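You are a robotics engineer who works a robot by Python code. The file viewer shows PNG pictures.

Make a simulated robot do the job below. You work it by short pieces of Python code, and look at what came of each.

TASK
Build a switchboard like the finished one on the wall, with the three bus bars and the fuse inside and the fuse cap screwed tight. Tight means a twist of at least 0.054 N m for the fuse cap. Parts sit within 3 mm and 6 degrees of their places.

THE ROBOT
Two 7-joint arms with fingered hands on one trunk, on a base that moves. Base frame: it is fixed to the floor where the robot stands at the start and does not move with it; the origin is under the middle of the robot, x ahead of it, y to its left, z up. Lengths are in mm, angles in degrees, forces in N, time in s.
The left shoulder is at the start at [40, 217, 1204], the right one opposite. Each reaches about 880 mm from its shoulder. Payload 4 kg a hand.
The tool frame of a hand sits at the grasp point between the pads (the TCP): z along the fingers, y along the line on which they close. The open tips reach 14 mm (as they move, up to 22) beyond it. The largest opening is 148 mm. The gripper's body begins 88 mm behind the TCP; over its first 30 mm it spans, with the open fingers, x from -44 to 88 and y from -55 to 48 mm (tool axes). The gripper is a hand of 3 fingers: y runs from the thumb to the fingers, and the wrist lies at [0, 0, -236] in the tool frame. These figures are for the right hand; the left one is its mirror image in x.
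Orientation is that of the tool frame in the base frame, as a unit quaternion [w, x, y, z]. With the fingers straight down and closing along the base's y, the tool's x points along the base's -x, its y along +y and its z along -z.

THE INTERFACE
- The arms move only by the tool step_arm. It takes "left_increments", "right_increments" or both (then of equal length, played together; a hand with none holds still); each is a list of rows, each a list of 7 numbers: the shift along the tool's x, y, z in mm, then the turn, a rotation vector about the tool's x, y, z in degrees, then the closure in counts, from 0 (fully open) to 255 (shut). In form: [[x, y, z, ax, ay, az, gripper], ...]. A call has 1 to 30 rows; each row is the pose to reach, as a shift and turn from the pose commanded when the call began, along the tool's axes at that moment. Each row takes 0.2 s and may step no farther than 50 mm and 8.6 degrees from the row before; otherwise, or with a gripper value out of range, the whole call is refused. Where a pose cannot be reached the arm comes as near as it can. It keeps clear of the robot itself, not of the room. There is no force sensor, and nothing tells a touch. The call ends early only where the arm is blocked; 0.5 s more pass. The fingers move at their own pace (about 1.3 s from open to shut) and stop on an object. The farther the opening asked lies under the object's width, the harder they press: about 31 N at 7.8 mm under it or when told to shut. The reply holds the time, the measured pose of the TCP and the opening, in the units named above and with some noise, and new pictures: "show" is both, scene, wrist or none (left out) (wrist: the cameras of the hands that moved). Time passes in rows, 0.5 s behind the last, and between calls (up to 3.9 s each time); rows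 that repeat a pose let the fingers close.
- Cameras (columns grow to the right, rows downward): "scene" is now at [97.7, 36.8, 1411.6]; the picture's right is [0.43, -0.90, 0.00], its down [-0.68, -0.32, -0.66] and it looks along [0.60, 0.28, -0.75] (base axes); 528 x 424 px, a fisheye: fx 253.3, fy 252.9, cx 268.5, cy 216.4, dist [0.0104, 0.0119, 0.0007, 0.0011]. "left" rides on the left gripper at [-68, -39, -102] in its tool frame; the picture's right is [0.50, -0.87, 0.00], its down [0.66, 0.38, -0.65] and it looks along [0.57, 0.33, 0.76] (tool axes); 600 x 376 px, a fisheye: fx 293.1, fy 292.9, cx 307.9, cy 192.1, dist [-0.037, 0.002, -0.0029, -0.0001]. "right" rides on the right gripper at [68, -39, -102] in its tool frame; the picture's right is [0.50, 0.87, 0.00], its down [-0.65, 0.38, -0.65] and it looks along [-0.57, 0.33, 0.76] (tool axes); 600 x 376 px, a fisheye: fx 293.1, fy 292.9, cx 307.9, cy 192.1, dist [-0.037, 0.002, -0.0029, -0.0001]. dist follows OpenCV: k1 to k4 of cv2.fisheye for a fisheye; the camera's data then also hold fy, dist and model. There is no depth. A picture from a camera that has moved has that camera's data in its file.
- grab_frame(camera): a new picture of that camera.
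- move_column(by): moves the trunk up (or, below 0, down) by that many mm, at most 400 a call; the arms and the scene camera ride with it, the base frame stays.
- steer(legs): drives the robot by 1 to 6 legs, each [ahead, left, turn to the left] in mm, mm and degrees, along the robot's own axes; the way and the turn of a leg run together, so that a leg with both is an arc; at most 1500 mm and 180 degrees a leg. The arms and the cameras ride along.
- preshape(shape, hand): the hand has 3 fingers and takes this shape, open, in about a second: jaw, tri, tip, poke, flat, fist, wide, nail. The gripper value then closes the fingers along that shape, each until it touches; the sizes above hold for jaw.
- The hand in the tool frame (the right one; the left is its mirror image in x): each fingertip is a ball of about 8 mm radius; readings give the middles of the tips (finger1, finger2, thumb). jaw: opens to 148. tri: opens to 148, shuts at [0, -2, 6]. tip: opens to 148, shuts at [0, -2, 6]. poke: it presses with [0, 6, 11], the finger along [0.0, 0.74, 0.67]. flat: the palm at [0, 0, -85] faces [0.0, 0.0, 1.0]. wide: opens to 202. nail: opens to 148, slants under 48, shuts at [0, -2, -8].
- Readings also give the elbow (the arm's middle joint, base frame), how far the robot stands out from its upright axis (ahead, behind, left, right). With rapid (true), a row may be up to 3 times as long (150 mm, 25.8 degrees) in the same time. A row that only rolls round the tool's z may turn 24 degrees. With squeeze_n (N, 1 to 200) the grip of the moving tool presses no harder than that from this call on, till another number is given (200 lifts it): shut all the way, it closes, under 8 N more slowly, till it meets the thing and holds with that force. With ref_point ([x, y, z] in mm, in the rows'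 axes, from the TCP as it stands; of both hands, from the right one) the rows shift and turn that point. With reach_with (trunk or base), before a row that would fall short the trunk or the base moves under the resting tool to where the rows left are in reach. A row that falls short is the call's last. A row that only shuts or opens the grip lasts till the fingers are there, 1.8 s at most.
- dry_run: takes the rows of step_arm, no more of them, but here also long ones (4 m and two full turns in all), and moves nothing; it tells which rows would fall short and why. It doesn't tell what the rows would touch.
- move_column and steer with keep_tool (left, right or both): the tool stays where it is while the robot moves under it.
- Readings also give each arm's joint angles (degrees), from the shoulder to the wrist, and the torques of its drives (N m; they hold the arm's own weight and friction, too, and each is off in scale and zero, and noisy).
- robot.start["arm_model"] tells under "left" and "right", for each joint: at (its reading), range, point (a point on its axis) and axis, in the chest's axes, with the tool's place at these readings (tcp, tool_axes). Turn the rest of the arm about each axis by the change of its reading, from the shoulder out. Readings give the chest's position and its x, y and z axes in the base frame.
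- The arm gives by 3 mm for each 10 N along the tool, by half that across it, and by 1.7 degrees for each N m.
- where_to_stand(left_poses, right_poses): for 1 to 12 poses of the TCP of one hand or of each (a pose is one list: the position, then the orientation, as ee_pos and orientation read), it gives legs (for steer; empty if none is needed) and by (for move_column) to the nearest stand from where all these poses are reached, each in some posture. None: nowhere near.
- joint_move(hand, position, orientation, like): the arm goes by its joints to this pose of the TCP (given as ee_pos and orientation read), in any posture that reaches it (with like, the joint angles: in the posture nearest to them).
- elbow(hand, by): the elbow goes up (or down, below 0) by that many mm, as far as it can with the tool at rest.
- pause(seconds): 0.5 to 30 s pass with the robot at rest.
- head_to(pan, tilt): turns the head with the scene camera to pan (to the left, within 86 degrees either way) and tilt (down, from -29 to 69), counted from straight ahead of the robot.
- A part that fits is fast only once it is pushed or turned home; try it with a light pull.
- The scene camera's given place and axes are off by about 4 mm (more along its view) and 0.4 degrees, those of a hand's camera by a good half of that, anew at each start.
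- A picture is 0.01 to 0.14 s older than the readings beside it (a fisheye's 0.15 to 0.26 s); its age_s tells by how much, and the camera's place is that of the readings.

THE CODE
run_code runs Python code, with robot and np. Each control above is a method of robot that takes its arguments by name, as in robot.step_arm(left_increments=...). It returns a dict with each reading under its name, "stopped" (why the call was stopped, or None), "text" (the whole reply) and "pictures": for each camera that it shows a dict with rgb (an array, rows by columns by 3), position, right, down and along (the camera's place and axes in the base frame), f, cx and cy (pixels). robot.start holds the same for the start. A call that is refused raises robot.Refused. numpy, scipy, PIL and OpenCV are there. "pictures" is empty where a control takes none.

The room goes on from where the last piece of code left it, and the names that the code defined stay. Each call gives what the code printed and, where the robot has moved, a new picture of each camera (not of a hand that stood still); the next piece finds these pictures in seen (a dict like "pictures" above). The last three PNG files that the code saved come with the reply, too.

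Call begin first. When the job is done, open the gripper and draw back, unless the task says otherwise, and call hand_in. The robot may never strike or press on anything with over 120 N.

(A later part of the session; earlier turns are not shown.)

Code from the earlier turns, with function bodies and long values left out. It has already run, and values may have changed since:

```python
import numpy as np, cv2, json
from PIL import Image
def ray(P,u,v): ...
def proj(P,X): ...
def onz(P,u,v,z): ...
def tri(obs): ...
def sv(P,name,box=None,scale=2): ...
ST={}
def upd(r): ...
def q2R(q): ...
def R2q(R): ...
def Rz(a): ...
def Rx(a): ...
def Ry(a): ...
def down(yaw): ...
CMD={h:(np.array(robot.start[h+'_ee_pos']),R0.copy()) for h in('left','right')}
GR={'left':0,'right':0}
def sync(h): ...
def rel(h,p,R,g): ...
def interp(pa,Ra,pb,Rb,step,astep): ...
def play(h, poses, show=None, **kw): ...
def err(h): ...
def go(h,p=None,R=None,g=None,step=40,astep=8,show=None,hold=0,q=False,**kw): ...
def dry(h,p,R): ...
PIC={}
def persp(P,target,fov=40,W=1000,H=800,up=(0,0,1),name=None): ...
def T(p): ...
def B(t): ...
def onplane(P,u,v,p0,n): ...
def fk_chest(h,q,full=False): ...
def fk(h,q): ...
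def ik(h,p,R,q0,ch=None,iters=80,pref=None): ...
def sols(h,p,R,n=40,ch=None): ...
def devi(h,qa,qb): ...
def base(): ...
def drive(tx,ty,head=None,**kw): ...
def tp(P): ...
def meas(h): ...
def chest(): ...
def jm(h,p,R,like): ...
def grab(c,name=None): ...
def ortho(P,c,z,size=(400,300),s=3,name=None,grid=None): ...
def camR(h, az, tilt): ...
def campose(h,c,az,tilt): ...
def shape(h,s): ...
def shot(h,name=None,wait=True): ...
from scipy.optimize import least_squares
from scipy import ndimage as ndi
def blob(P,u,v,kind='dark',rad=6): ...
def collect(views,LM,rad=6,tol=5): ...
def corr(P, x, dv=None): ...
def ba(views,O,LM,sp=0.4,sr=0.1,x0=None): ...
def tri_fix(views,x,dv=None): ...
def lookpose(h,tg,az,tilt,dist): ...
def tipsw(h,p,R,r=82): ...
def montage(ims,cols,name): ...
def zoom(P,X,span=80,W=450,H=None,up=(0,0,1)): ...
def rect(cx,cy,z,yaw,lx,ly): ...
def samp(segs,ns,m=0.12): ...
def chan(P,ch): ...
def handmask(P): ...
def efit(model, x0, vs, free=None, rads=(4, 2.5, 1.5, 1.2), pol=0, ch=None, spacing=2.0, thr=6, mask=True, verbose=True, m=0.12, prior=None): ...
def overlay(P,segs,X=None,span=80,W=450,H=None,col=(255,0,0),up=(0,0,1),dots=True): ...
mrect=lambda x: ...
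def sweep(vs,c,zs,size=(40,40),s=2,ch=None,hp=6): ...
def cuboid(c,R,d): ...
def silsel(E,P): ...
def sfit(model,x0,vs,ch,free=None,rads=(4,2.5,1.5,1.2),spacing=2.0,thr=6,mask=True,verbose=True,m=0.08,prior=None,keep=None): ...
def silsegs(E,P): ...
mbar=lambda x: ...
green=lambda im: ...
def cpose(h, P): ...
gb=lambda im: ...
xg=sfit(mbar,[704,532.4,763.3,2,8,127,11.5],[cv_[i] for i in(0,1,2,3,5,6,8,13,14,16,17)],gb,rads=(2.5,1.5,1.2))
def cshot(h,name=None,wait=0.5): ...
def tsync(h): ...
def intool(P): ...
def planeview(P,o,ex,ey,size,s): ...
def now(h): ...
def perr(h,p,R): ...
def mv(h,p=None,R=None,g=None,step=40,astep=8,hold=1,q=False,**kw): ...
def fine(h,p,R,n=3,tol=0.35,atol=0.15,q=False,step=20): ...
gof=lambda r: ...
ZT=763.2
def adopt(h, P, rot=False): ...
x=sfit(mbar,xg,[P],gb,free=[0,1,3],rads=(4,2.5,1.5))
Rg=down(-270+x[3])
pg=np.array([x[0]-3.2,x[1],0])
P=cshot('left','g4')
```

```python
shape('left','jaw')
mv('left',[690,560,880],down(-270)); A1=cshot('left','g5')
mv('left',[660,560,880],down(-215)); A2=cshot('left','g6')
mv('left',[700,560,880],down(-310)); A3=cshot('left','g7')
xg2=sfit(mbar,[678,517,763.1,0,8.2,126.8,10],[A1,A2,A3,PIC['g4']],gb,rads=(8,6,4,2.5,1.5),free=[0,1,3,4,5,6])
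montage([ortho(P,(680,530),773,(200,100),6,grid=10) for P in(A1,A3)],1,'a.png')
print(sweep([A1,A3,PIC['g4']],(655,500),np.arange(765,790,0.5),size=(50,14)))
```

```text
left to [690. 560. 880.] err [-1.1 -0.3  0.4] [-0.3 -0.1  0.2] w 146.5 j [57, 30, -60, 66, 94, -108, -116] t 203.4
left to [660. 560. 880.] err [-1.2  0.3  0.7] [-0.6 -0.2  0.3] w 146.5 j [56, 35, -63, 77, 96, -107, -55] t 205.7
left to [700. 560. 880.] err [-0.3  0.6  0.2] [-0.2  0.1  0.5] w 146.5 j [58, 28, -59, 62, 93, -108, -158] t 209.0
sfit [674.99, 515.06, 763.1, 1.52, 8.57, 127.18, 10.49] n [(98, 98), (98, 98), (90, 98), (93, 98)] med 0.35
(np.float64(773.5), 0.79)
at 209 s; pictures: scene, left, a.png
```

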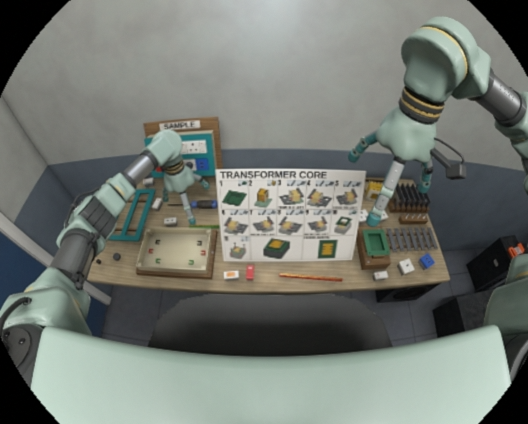

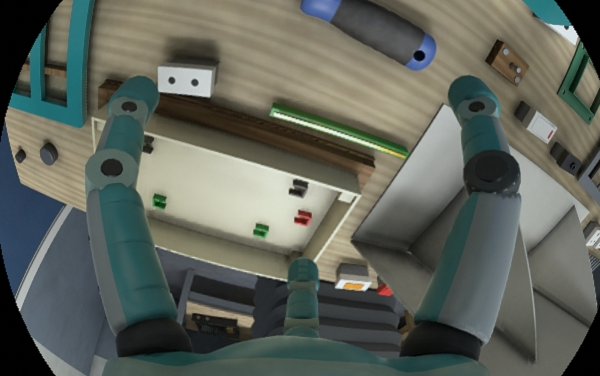

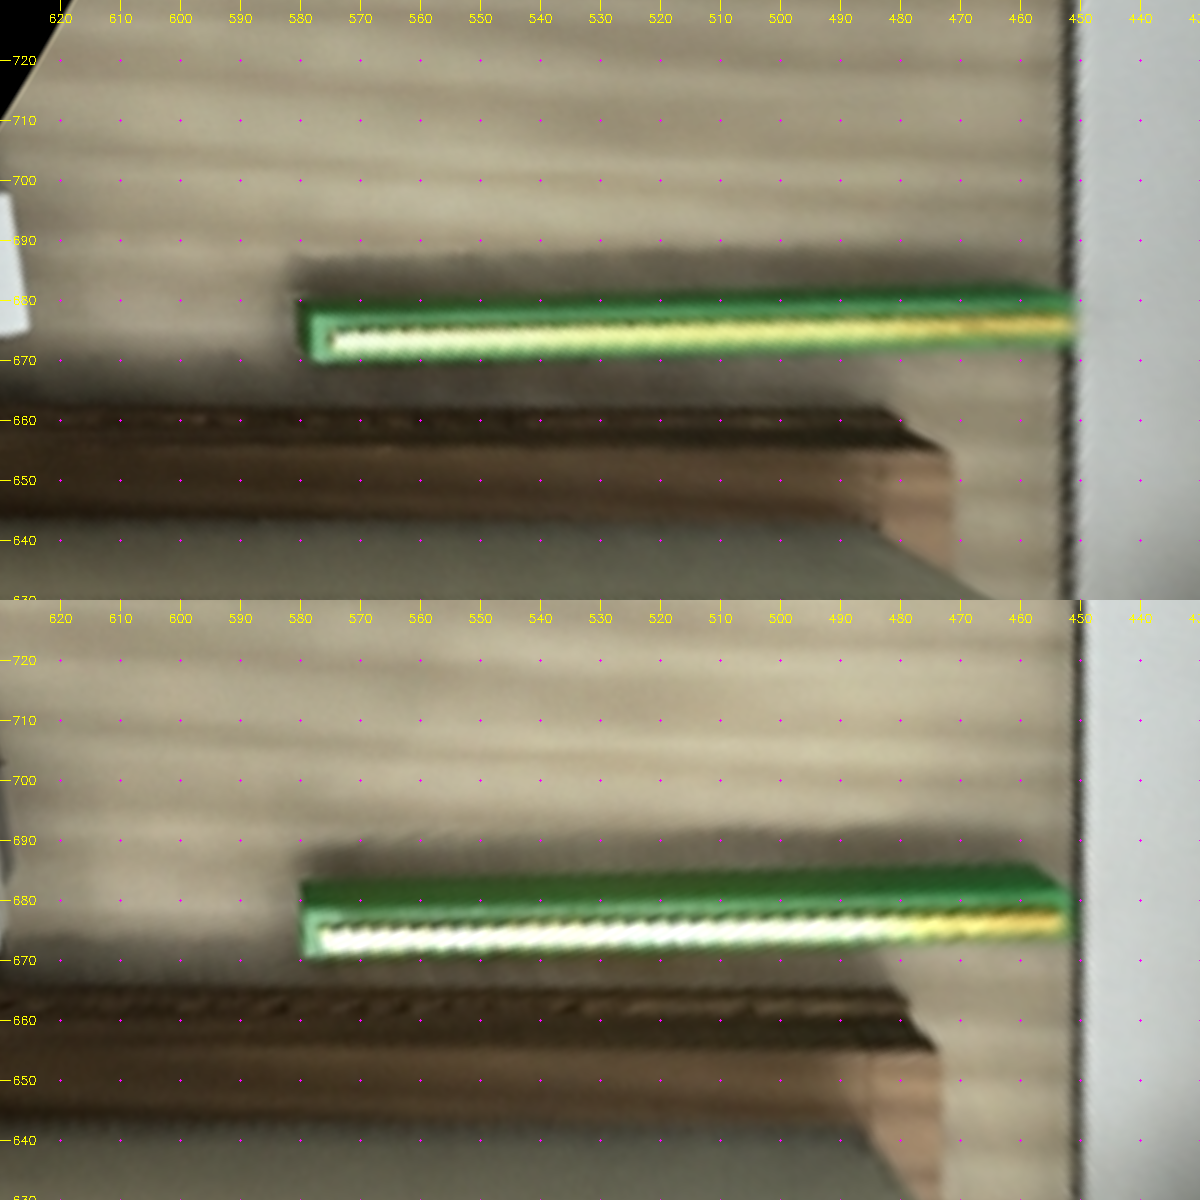

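```python
def tipoff(R,r,k): 
    a=np.radians({'f1':150,'f2':30,'th':270}[k]); return R@np.array([r*np.cos(a),r*np.sin(a),6])
Rp=Ry(10)@down(-270+1.5); r_=26
fo=(tipoff(Rp,r_,'f1')+tipoff(Rp,r_,'f2'))/2; print(fo,tipoff(Rp,r_,'th'))
pf=np.array([664.3,521,779.5])
mv('left',pf-fo+[4,0,70],Rp,g=gof(r_))
mv('left',pf-fo+[0,0,25],Rp,step=15)
P=cshot('left','g8'); x=sfit(mbar,xg2,[P],gb,free=[0,1,3],rads=(4,2.5,1.5)); print(P['tool'][0]-CMD['left'][0])
Image.fromarray(overlay(P,silsegs(mbar(x),P),span=200,W=800)).save('a.png')
```

```text
[-13.8  -0.3  -3.7] [ 24.6   0.7 -10.4]
left to [682.1 521.3 853.2] err [-0.2  1.2 -0.6] [-0.1 -0.1  0.5] w 41.2 j [60, 19, -61, 48, 98, -112, -118] t 211.4
left to [678.1 521.3 808.2] err [ 0.5 -0.4 -0.1] [-0.1 -0.1  0.3] w 35.8 j [58, 15, -61, 38, 92, -103, -127] t 212.8
sfit [673.09, 515.15, 763.1, 1.31, 8.57, 127.18, 10.49] n [(94, 98)] med 0.4
[-1.5  0.  -0.8]
at 213 s; pictures: scene, left, a.png
```

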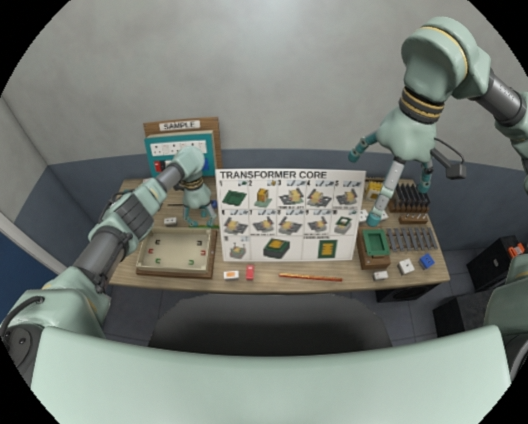

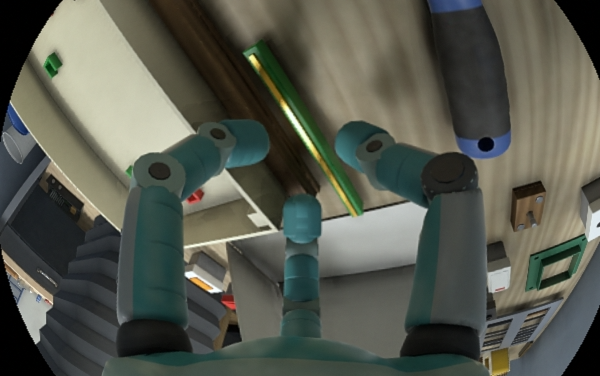

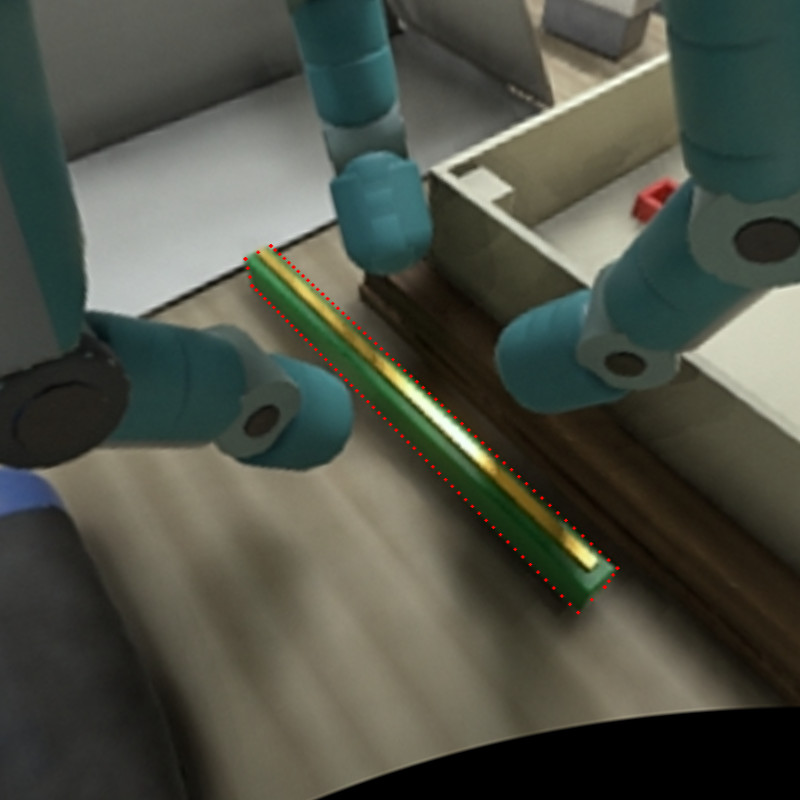

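```python
mv('left',pf-fo+[0,0,4],step=7)
mv('left',pf-fo,step=2); a=cshot('left'); print(ST['left_fingertips'])
mv('left',pf-fo+[5,0,-0.5],step=1.5); b=cshot('left'); print(ST['left_fingertips'])
montage([zoom(P,[675,521,770],span=150,W=650) for P in(a,b)],2,'a.png')
for P in(a,b): sfit(mbar,xg2,[P],gb,free=[0,1,3],rads=(8,4,2.5,1.5))
```

```text
left to [678.1 521.3 787.2] err [ 0.1 -0.1  0.5] [-0.  -0.2  0.3] w 35.8 j [57, 12, -61, 30, 89, -98, -134] t 215.0
left to [678.1 521.3 783.2] err [ 0.6  1.7 -1. ] [-0.1  0.   0.3] w 36.3 j [58, 11, -61, 27, 88, -97, -136] t 215.7
[[-22.0, 12.2, 5.6], [23.2, 12.7, 5.6], [0.3, -25.7, 6.1]]
left to [683.1 521.3 782.7] err [ 0.8  0.4 -0.2] [ 0.1 -0.1  0.4] w 36.8 j [59, 9, -61, 21, 88, -95, -140] t 217.9
[[-22.7, 12.4, 5.8], [23.2, 12.7, 5.6], [0.3, -25.7, 6.1]]
sfit [675.22, 515.64, 763.1, 0.66, 8.57, 127.18, 10.49] n [(91, 98)] med 0.33
sfit [679.16, 515.09, 763.1, 2.41, 8.57, 127.18, 10.49] n [(86, 98)] med 0.31
at 218 s; pictures: scene, left, a.png
```

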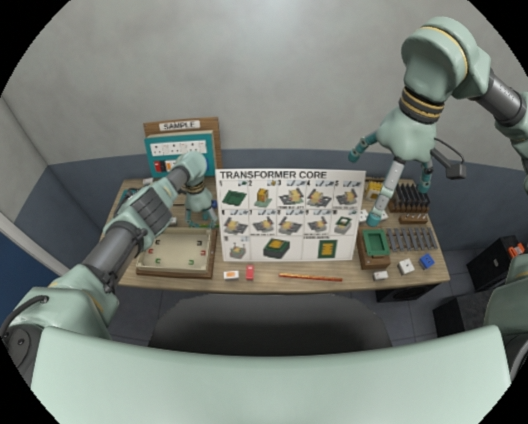

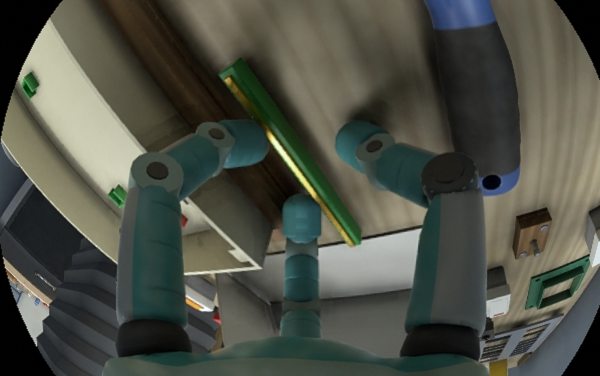

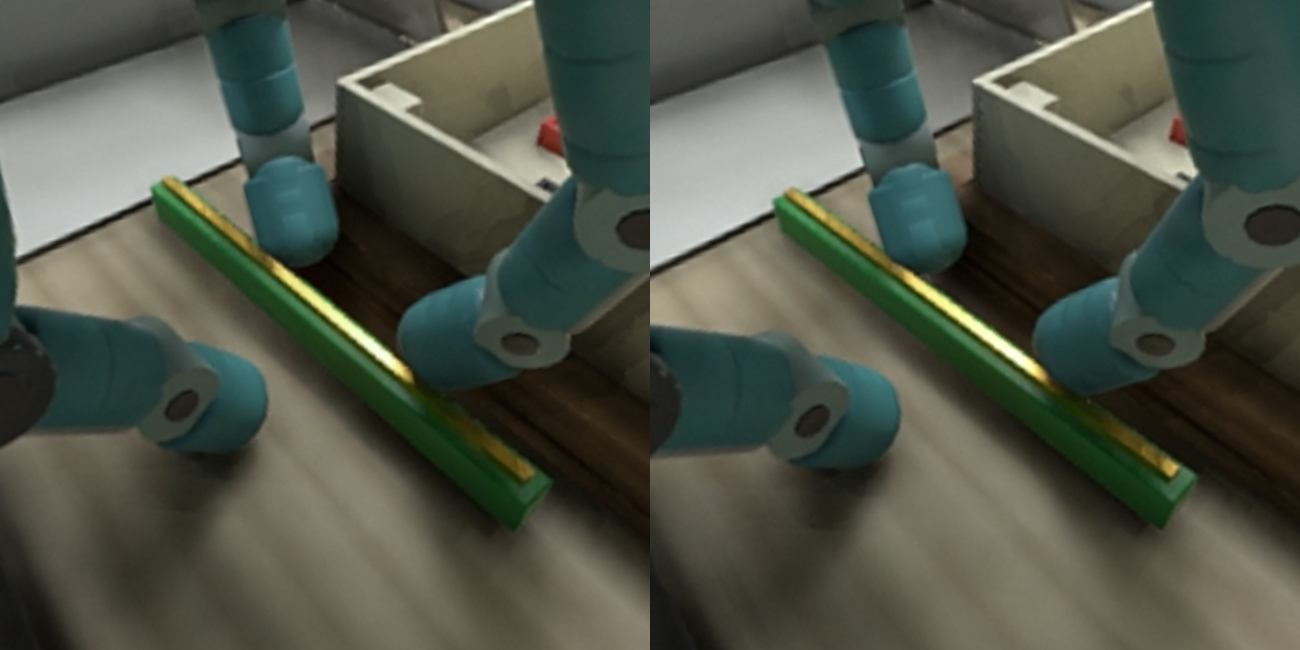

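```python
poses=[]
for s in np.linspace(0,1,15)[1:]:
    R=Ry(10*(1-s))@down(-268.5); fo=(tipoff(R,r_,'f1')+tipoff(R,r_,'f2'))/2
    poses.append((pf+[5+20*s,0,-0.5-7*s]-fo,R,GR['left']))
play('left',poses+[poses[-1]]); print(CMD['left'][0],perr('left',*CMD['left']),ST['left_joint angles'])
P=cshot('left'); x=sfit(mbar,xg2+[26,0,0,0,0,0,0],[P],gb,free=[0,1,3],rads=(8,4,2.5,1.5))
Image.fromarray(overlay(P,silsegs(mbar(x),P),span=200,W=800)).save('a.png')
```

```text
[702.3 521.3 778. ] (array([-0.3,  1.3, -0.8]), array([-0.2,  0.2,  0.3])) [54.5, 16.7, -62.0, 40.7, 81.9, -88.5, -131.6]
sfit [702.72, 516.03, 763.1, 2.08, 8.57, 127.18, 10.49] n [(79, 98)] med 0.17
at 223 s; pictures: scene, left, a.png
```

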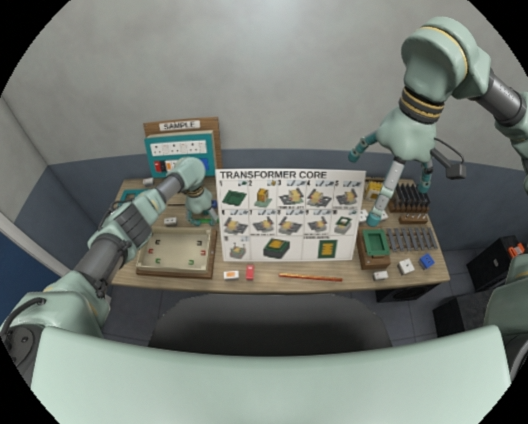

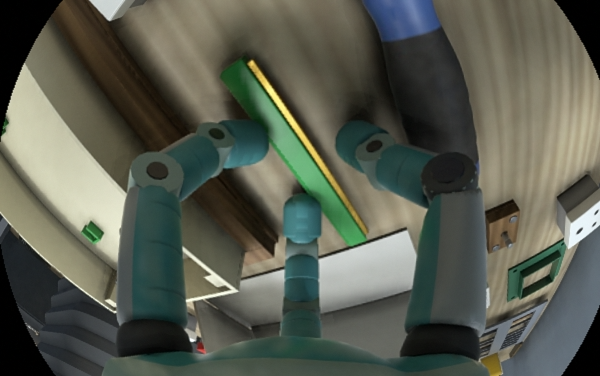

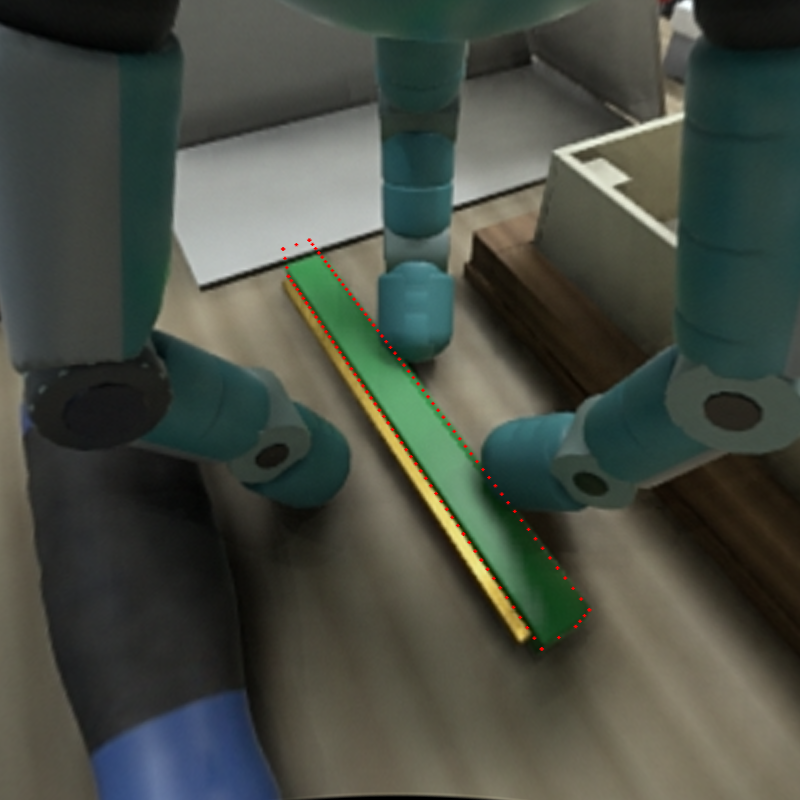

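```python
def fingermask(P):
    # hand region from the tip readings: capsules round the links
    Q=intool(P); m=np.zeros(P['rgb'].shape[:2],np.uint8)
    for t in P['tips']:
        r=np.hypot(t[0],t[1]); e=np.array([t[0],t[1],0])/max(r,1e-3)
        pip=np.interp(r,[8,11,24,44,82],[42,44,54,65,67]); dip=np.interp(r,[8,11,24,44,82],[19,21,34,50,80]); pz=np.interp(r,[8,24,44,82],[-32,-34,-39,-40])
        ch=[np.array(t),e*dip+[0,0,-7],e*pip+[0,0,pz],e*40+[0,0,-90]]
        for a,b in zip(ch[:-1],ch[1:]):
            for s in np.linspace(0,1,8):
                X=a+(b-a)*s; uv=proj(Q,X); rad=293*12.5/np.linalg.norm(X-Q['position'])
                cv2.circle(m,(int(uv[0]),int(uv[1])),int(rad*1.1),1,-1)
    m[325:]=1
    return m>0
def handmask(P):
    if 'hm' not in P:
        if 'tips' in P and 'tool' in P and 'raw' in P: P['hm']=fingermask(P)
        else:
            im=P['rgb'].astype(int); m=((im[...,1]-im[...,0]>22)&(im[...,2]-im[...,0]>18)&(abs(im[...,1]-im[...,2])<22))
            P['hm']=ndi.binary_dilation(ndi.binary_opening(m,iterations=2),iterations=4)
    return P['hm']
def vshift(P0,P1,z=None,excl=None):
    z=ZT+10 if z is None else z
    def gg(P):
        g=cv2.GaussianBlur(P['rgb'].astype(np.float32).mean(2),(0,0),0.8); g=np.log(g+15); g=g-cv2.GaussianBlur(g,(0,0),6); return np.clip(128+g*200,0,255).astype(np.uint8)
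    g0,g1=gg(P0),gg(P1); m=~ndi.binary_dilation(handmask(P0)|handmask(P1),iterations=8)
    yy,xx=np.mgrid[:376,:600]; m&=np.hypot(xx-308,yy-192)<270
    if excl is not None: m&=~excl
    pts=cv2.goodFeaturesToTrack(g0,250,0.02,7,mask=m.astype(np.uint8),blockSize=5)
    q,st,_=cv2.calcOpticalFlowPyrLK(g0,g1,pts,None,winSize=(15,15),maxLevel=2)
    a,b=pts[st[:,0]==1,0],q[st[:,0]==1,0]
    X=np.array([onz(P0,u,v,z) for u,v in a]); ok=(np.linalg.norm(X-P0['position'],axis=1)<330)&((X-P0['position'])@P0['along']>0)&(X[:,0]>430)&(X[:,0]<850)
    X,b=X[ok],b[ok]
    def f(t):
        Q=dict(P0); Q['position']=P0['position']+t; return (proj(Q,X)-b).ravel()
    s=least_squares(f,np.zeros(3),loss='cauchy',f_scale=0.3); return s.x
p0=np.array([697,521.3,782]); mv('left',p0,step=3); P0=cshot('left'); prev=P0; tot=np.zeros(3)
for z in(780,779,778,777,776,775,774,773):
    mv('left',[697,521.3,z],q=True); P=cshot('left',wait=0); tot+=vshift(prev,P); prev=P
    print(z,tot.round(2).tolist(),P['tool'][0],ST['left_fingertips'],ST['left_joint torques'][:4])
mv('left',[697,521.3,800],step=6)
im=P['rgb'].copy(); im[handmask(P)]//=2; Image.fromarray(im).save('a.png')
```

```text
left to [697.  521.3 782. ] err [0.5 0.9 1.5] [-0.1  0.1  0.2] w 36.6 j [54, 18, -62, 45, 82, -90, -129] t 223.7
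780 [-0.23, 0.2, -0.31] [697.6 520.9 781.4] [[-21.9, 13.0, 6.2], [23.2, 12.7, 5.6], [0.3, -25.7, 6.1]] [17.52, 1.78, 3.86, 2.7]
779 [-0.38, -0.52, -2.02] [697.1 522.7 779.9] [[-21.9, 13.0, 6.2], [23.2, 12.7, 5.6], [0.3, -25.7, 6.1]] [17.02, 1.82, 4.06, 2.85]
778 [0.21, -0.32, -4.23] [697.6 522.2 778.7] [[-21.9, 13.0, 6.2], [23.2, 12.7, 5.6], [0.3, -25.7, 6.1]] [18.18, 1.61, 4.0, 2.66]
777 [-0.1, -0.38, -4.35] [697.6 521.9 776.7] [[-21.9, 13.0, 6.2], [23.2, 12.7, 5.6], [0.3, -25.7, 6.1]] [16.72, 1.81, 3.8, 2.77]
776 [-0.32, -0.72, -5.51] [697.4 521.8 776.5] [[-21.9, 13.0, 6.2], [23.2, 12.7, 5.6], [0.3, -25.7, 6.1]] [17.81, 2.43, 4.22, 2.9]
775 [-0.43, -0.96, -6.5] [697.6 521.1 775.4] [[-21.9, 13.0, 6.2], [23.2, 12.7, 5.6], [0.3, -25.7, 6.1]] [18.14, 1.61, 3.8, 3.1]
774 [0.58, -1.23, -7.45] [697.2 521.  776. ] [[-21.9, 13.0, 6.2], [23.2, 12.7, 5.6], [0.3, -25.7, 6.1]] [16.72, 2.59, 4.0, 3.19]
773 [-0.26, -1.7, -7.92] [697.2 521.2 775.7] [[-21.9, 13.0, 6.2], [23.2, 12.7, 5.6], [0.3, -25.7, 6.1]] [15.89, 2.35, 3.52, 2.05]
left to [697.  521.3 800. ] err [ 1.1 -1.1 -0.4] [-0.2  0.2  0.3] w 37.3 j [55, 20, -65, 50, 86, -92, -125] t 230.1
at 230 s; pictures: scene, left, a.png
```

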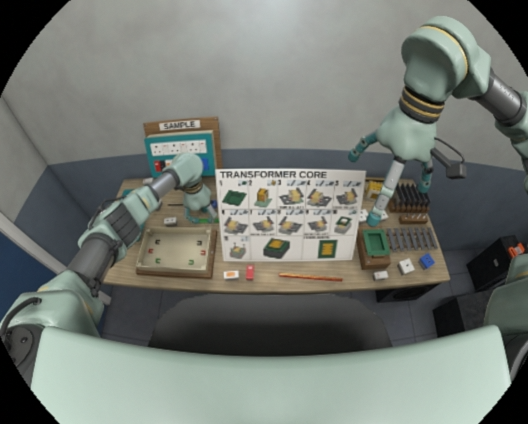

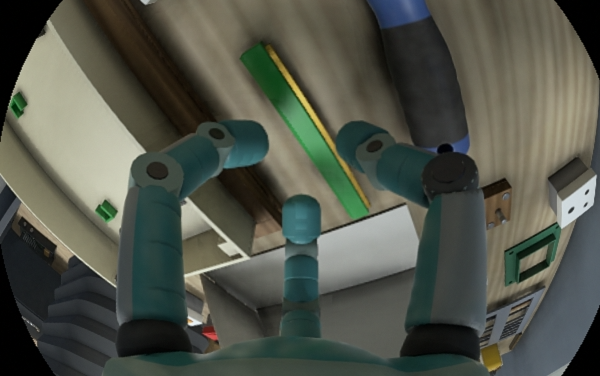

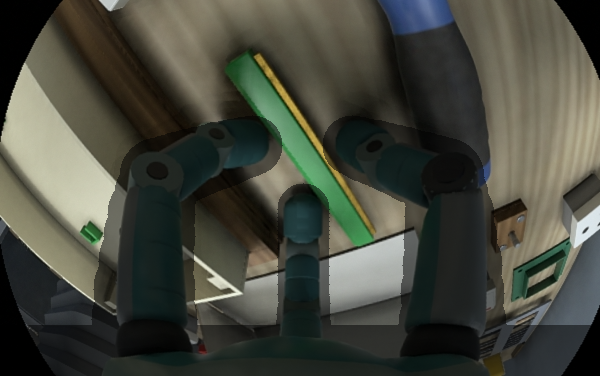

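```python
TIPZ=13.0
P=cshot('left'); print(P['tool'][0]-CMD['left'][0])
mtop=lambda x: [rect(*x[:6])[i] for i in(1,2,3,0)]
xs=[]
for Q in(P,P0):
    x=efit(lambda x:mtop(x)[:1],[703,516,ZT+8.2,2,10.3,127],[Q],free=[0,3],pol=1,ch=gb,rads=(6,4,2,1.5)); xs.append(x)
x=xs[0]; xe=x[0]-5.15-(521.3-516)*np.tan(np.radians(x[3])); print('pivot edge x',xe,'rel cmd',xe-(P['tool'][0]-CMD['left'][0])[0], xs[1][0]-5.15-(P0['tool'][0][0]-697))
Image.fromarray(overlay(P,mtop(x),span=170,W=800)).save('a.png')
```

```text
[ 0.9 -0.8 -0.6]
fit [702.18, 516.0, 771.4, 2.05, 10.3, 127.0] n [40] of 40 med 0.14
fit [701.02, 516.0, 771.4, 1.85, 10.3, 127.0] n [29] of 40 med 0.25
pivot edge x 696.8437206234555 rel cmd 695.9436846220711 695.5228981632133
at 231 s; pictures: scene, a.png
```

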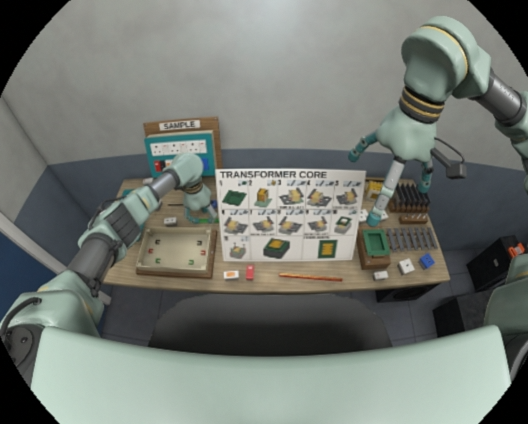

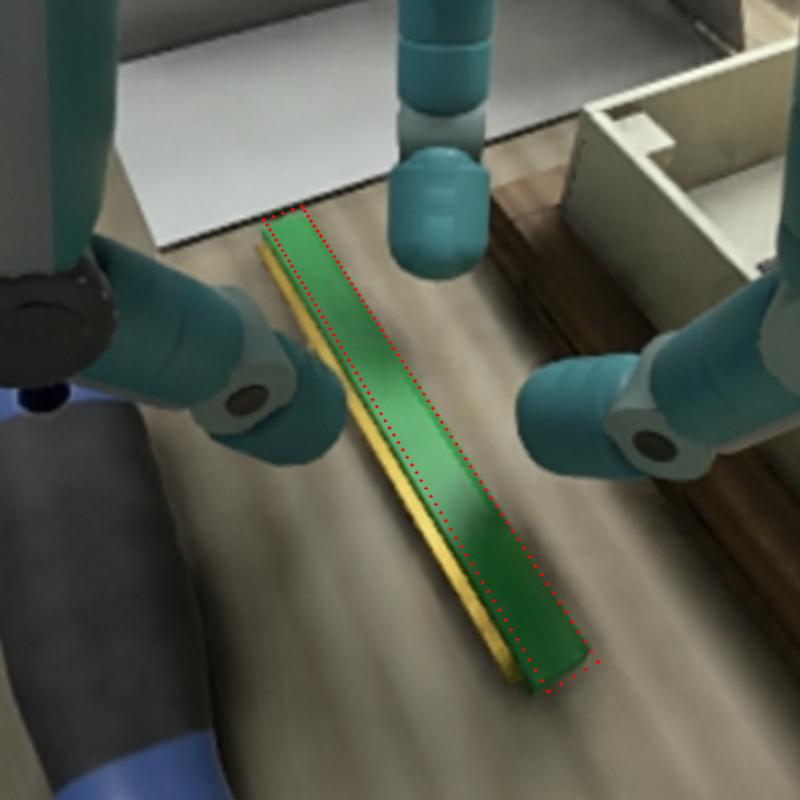

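```python
Rg=down(-268)
mv('left',[707.6,521.3,790],Rg,step=6)
mv('left',[707.6,521.3,782.8],step=2); a=cshot('left')
mv('left',[701.6,521.3,781.3],step=1); b=cshot('left')
montage([zoom(P,[700,521,770],span=150,W=650) for P in(a,b)],2,'a.png')
```

```text
left to [707.6 521.3 790. ] err [-1.1 -0.2  0.2] [-0.1 -0.1  0.2] w 37.3 j [56, 17, -64, 42, 84, -89, -130] t 231.5
left to [707.6 521.3 782.8] err [1.  1.3 1. ] [-0.1 -0.2  0.4] w 37.3 j [56, 17, -64, 40, 84, -88, -131] t 232.6
left to [701.6 521.3 781.3] err [ 0.5 -1.   1.9] [-0.3 -0.1  0.1] w 35.8 j [55, 18, -64, 42, 84, -88, -130] t 235.0
at 236 s; pictures: scene, left, a.png
```

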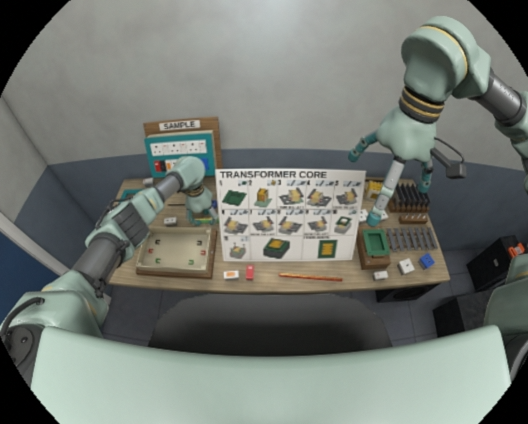

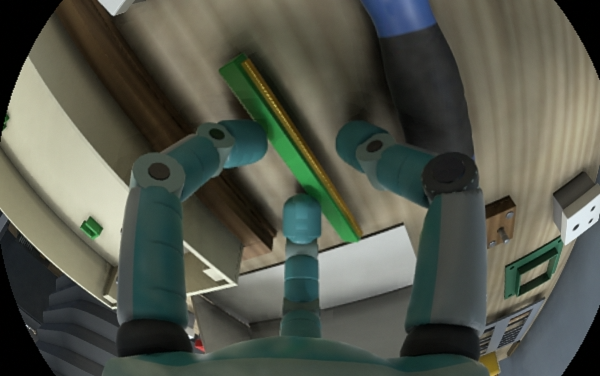

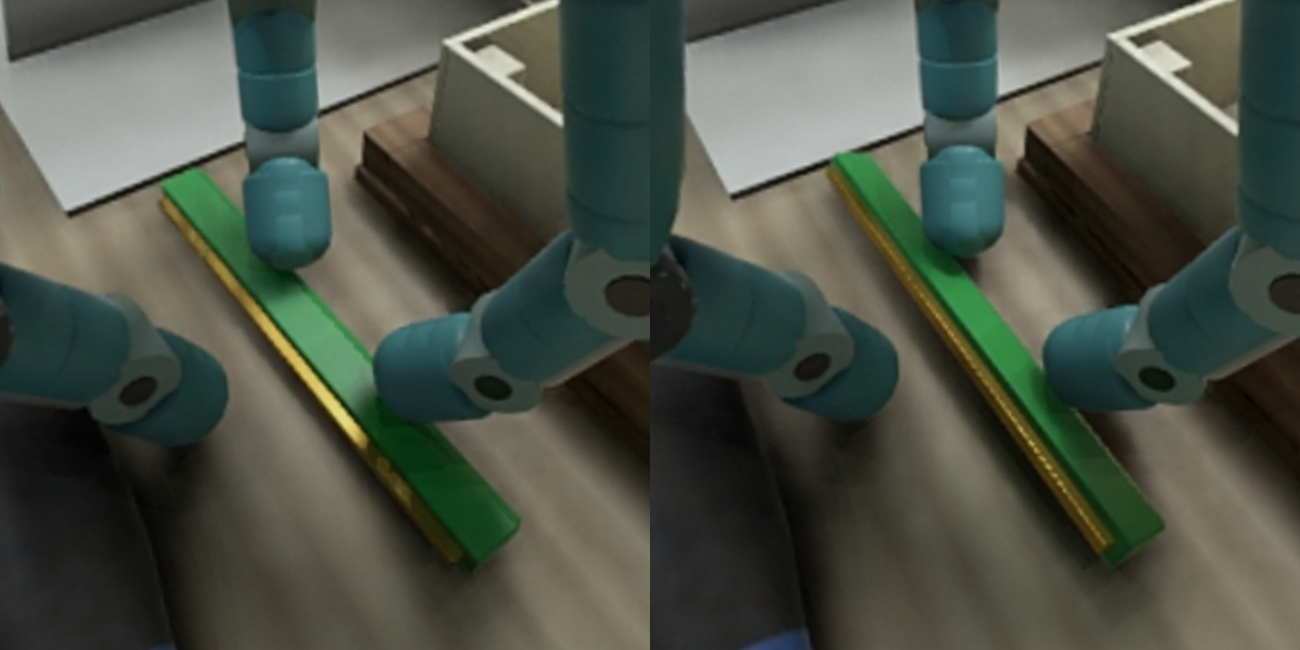

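```python
mv('left',[696.6,521.3,780.0],step=1); a=cshot('left')
mv('left',[692.6,521.3,779.0],step=1); b=cshot('left')
mv('left',[688.0,521.3,779.0],step=1); c_=cshot('left')
montage([zoom(P,[695,521,770],span=150,W=480) for P in(a,b,c_)],3,'a.png')
```

```text
left to [696.6 521.3 780. ] err [0.3 1.1 0.5] [-0.1 -0.1  0.3] w 36.5 j [54, 19, -65, 45, 83, -89, -128] t 237.3
left to [692.6 521.3 779. ] err [0.1 0.8 1.3] [-0.1 -0.2  0.2] w 36.5 j [54, 20, -65, 47, 83, -89, -127] t 239.1
left to [688.  521.3 779. ] err [-0.  -0.   1.6] [-0.1 -0.2  0.2] w 36.5 j [53, 21, -65, 50, 84, -90, -125] t 240.9
at 241 s; pictures: scene, left, a.png
```

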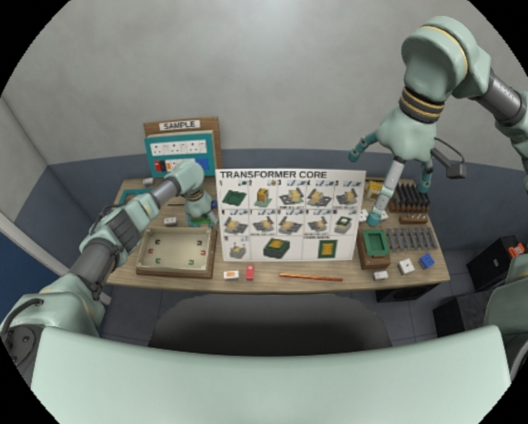

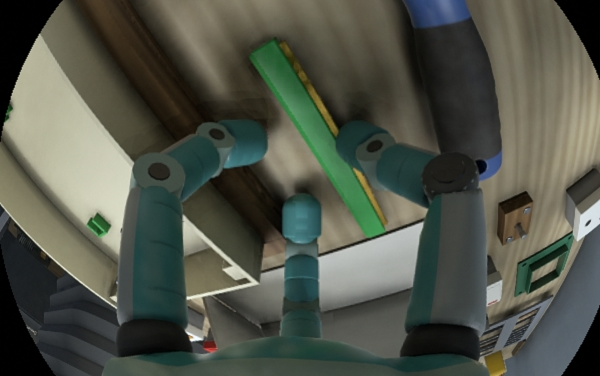

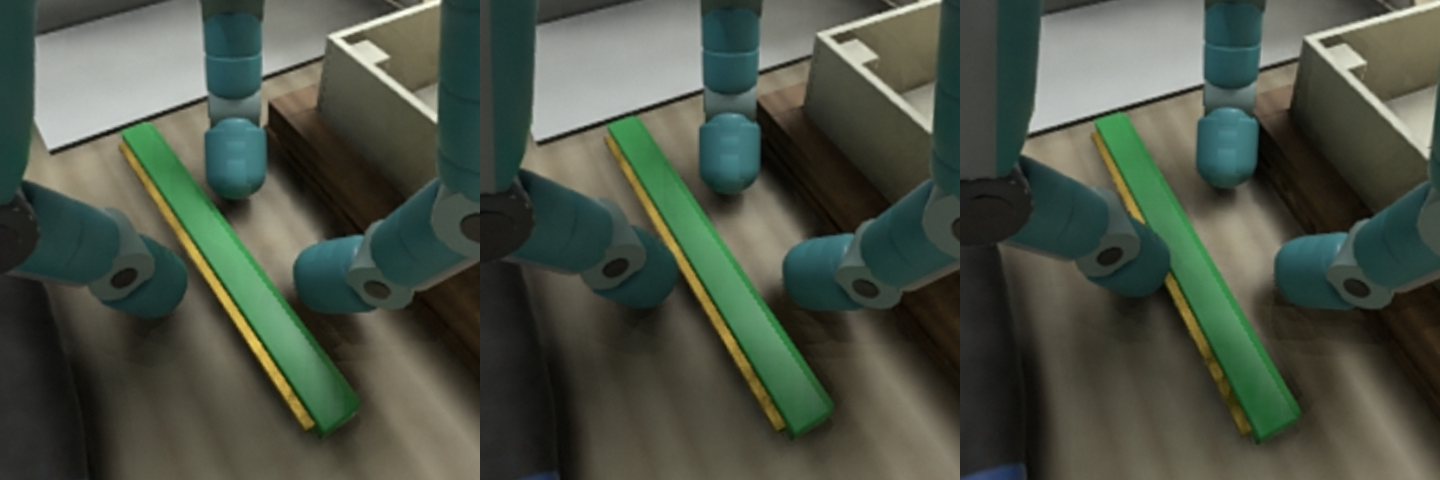

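```python
mv('left',[690,521.3,800],step=6,g=gof(30))
P=cshot('left'); d=P['tool'][0]-CMD['left'][0]; print(d)
x=efit(lambda x:mtop(x)[:1],[701,516,ZT+8.2,4,10.3,127],[P],free=[0,3],pol=1,ch=gb,rads=(8,6,4,2,1.5))
Image.fromarray(overlay(P,mtop(x),span=170,W=800)).save('a.png')
```

```text
left to [690.  521.3 800. ] err [-0.   1.1  1. ] [-0.1 -0.3  0.3] w 44.1 j [54, 22, -65, 54, 85, -93, -122] t 242.6
[-0.2  1.8 -0.7]
fit [701.01, 516.0, 771.4, 1.6, 10.3, 127.0] n [40] of 40 med 0.11
at 243 s; pictures: scene, left, a.png
```

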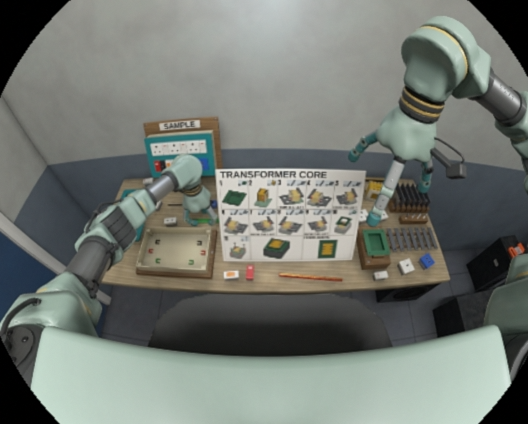

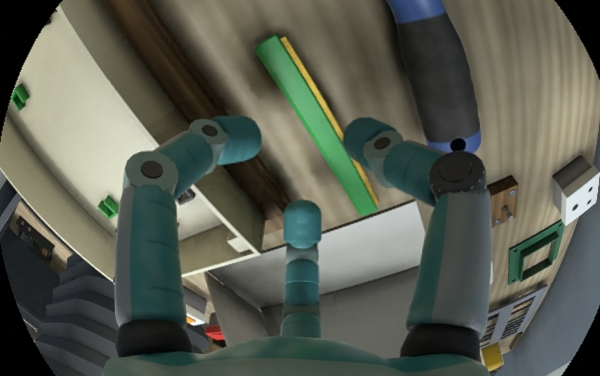

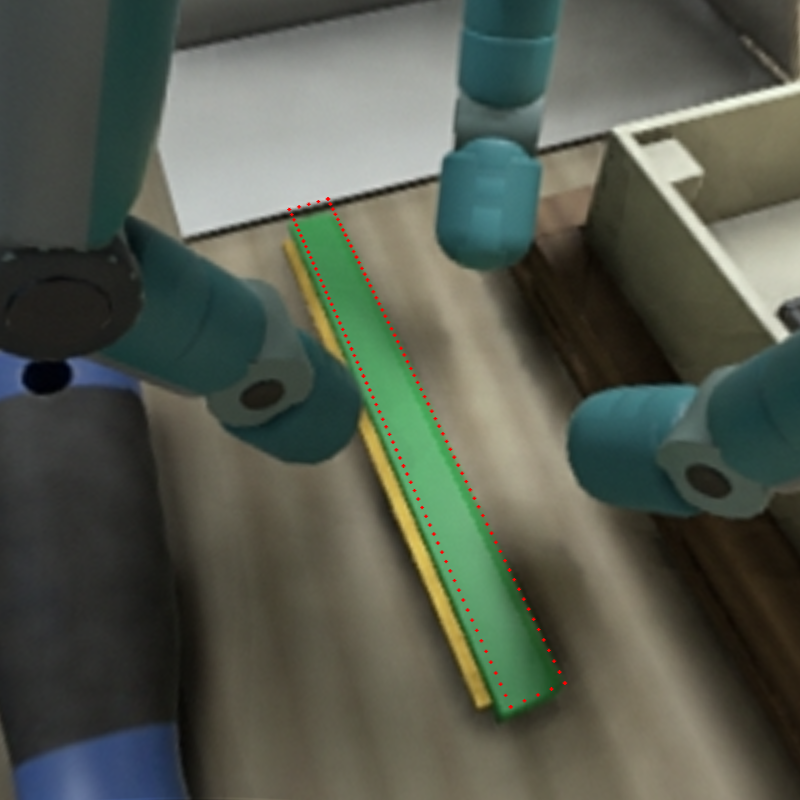

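```python
Rg=down(-268.4)
mv('left',[707.6,521.3,792],Rg,step=6,g=gof(26))
mv('left',[707.6,521.3,781.8],step=2); ims=[cshot('left')]
for i in range(1,8):
    mv('left',[707.6-2*i,521.3,781.8-0.75*i],step=1,hold=0); ims.append(cshot('left'))
montage([zoom(P,[695,565,770],span=70,W=350) for P in ims],4,'a.png')
```

```text
left to [707.6 521.3 792. ] err [-1.1  0.9  1.6] [-0.1 -0.   0.1] w 35.9 j [56, 18, -64, 43, 84, -90, -129] t 244.5
left to [707.6 521.3 781.8] err [-0.3  0.7  1.2] [-0.1 -0.   0.1] w 36.1 j [56, 16, -64, 39, 83, -88, -132] t 246.0
left to [705.6 521.3 781. ] err [ 1.4 -0.3  1.9] [ 0.1 -0.   0.1] w 36.0 j [56, 16, -64, 40, 83, -88, -132] t 247.6
left to [703.6 521.3 780.3] err [ 0.5 -0.4  2.6] [-0.1 -0.1  0.2] w 35.6 j [56, 17, -64, 41, 83, -88, -131] t 249.3
left to [701.6 521.3 779.5] err [ 1.6 -0.8  0.9] [-0.   0.   0.2] w 36.5 j [55, 17, -64, 42, 83, -88, -131] t 250.7
left to [699.6 521.3 778.8] err [ 0.8 -0.7  0.1] [-0.1 -0.   0.1] w 36.5 j [55, 18, -64, 43, 83, -88, -130] t 251.9
left to [697.6 521.3 778. ] err [ 0.8  0.9 -1.8] [-0.  -0.1  0.2] w 36.5 j [54, 18, -64, 43, 83, -88, -130] t 253.2
left to [695.6 521.3 777.3] err [0.7 0.3 0.7] [-0.1 -0.   0.2] w 36.5 j [54, 18, -64, 44, 83, -88, -129] t 254.4
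left to [693.6 521.3 776.5] err [ 0.   1.7 -0.3] [-0.  -0.   0.2] w 36.5 j [54, 19, -64, 46, 83, -89, -128] t 255.6
at 256 s; pictures: scene, left, a.png
```

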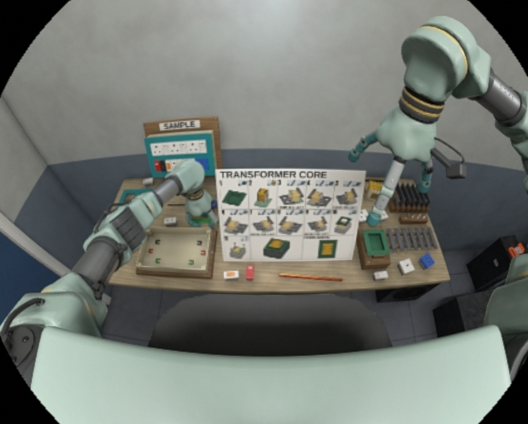

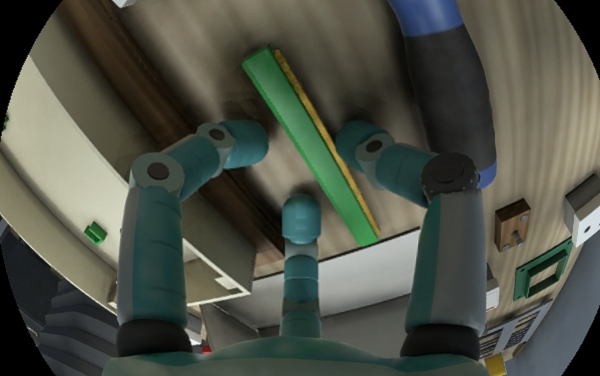

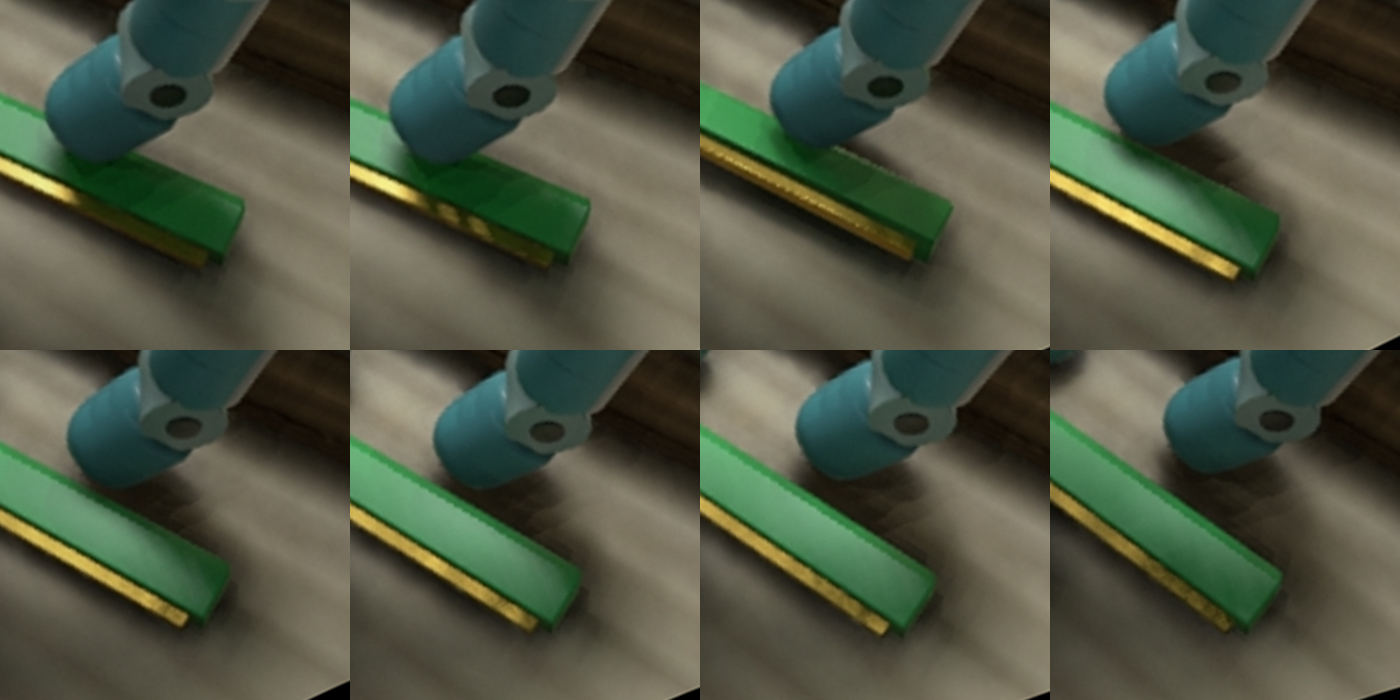

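```python
def baredge():
    P=cshot('left'); d=P['tool'][0]-CMD['left'][0]
    x=efit(lambda x:mtop(x)[:1],[702,521,ZT+8.0,2,10.3,110],[P],free=[0,3],pol=1,ch=gb,rads=(8,6,4,2,1.5))
    return x[0]-5.15-d[0]+0.0,x[3],d
mv('left',[695,521.3,797],step=6,g=gof(25))
xe,ya,d=baredge(); print(xe,ya,d)
Rg=down(-270+ya); x0=xe+2.5+12.4
mv('left',[x0,521.3,792],Rg,step=6)
mv('left',[x0,521.3,782.7],step=2); ims=[cshot('left')]
for i in range(1,8):
    mv('left',[x0-2*i,521.3,782.7+[0,0.3,0.5,0.6,0.5,0.2,-0.3,-1][i]],step=1,hold=0); ims.append(cshot('left'))
montage([zoom(P,[695,565,770],span=70,W=350) for P in ims],4,'a.png')
```

```text
left to [695.  521.3 797. ] err [-0.5  1.9  0.4] [-0.1 -0.1  0.1] w 35.1 j [55, 21, -64, 50, 85, -93, -125] t 257.3
fit [700.95, 521.0, 771.2, -0.24, 10.3, 110.0] n [40] of 40 med 0.15
696.5122593926678 -0.24292764622488025 [-0.7  1.7  0.8]
left to [711.4 521.3 792. ] err [ 0.1  2.3 -0.1] [-0.2 -0.3  0.5] w 35.1 j [56, 17, -63, 40, 84, -89, -133] t 258.8
left to [711.4 521.3 782.7] err [ 1.   0.3 -0.1] [-0.1 -0.2  0.4] w 35.6 j [56, 15, -63, 37, 83, -87, -136] t 260.2
left to [709.4 521.3 783. ] err [2.1 1.1 1.2] [-0.2 -0.4  0.4] w 34.9 j [56, 16, -63, 38, 83, -87, -135] t 261.7
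left to [707.4 521.3 783.2] err [ 0.2  1.8 -0.2] [ 0.  -0.2  0.4] w 36.3 j [56, 16, -63, 40, 83, -88, -134] t 263.4
left to [705.4 521.3 783.3] err [0.1 0.9 0.7] [-0.  -0.3  0.4] w 35.3 j [55, 17, -63, 42, 83, -88, -132] t 265.1
left to [703.4 521.3 783.2] err [0.6 0.4 0.6] [-0.1 -0.2  0.3] w 35.5 j [55, 17, -63, 42, 83, -89, -132] t 266.6
left to [701.4 521.3 782.9] err [-0.   1.6 -0.1] [-0.1 -0.3  0.4] w 35.5 j [55, 18, -63, 44, 83, -89, -131] t 268.1
left to [699.4 521.3 782.4] err [ 0.1  1.9 -0.8] [-0.1 -0.3  0.3] w 35.5 j [54, 18, -63, 44, 83, -89, -131] t 269.5
left to [697.4 521.3 781.7] err [ 0.3  1.1 -0.8] [-0.1 -0.2  0.4] w 35.5 j [54, 19, -63, 45, 83, -89, -130] t 270.8
at 271 s; pictures: scene, left, a.png
```

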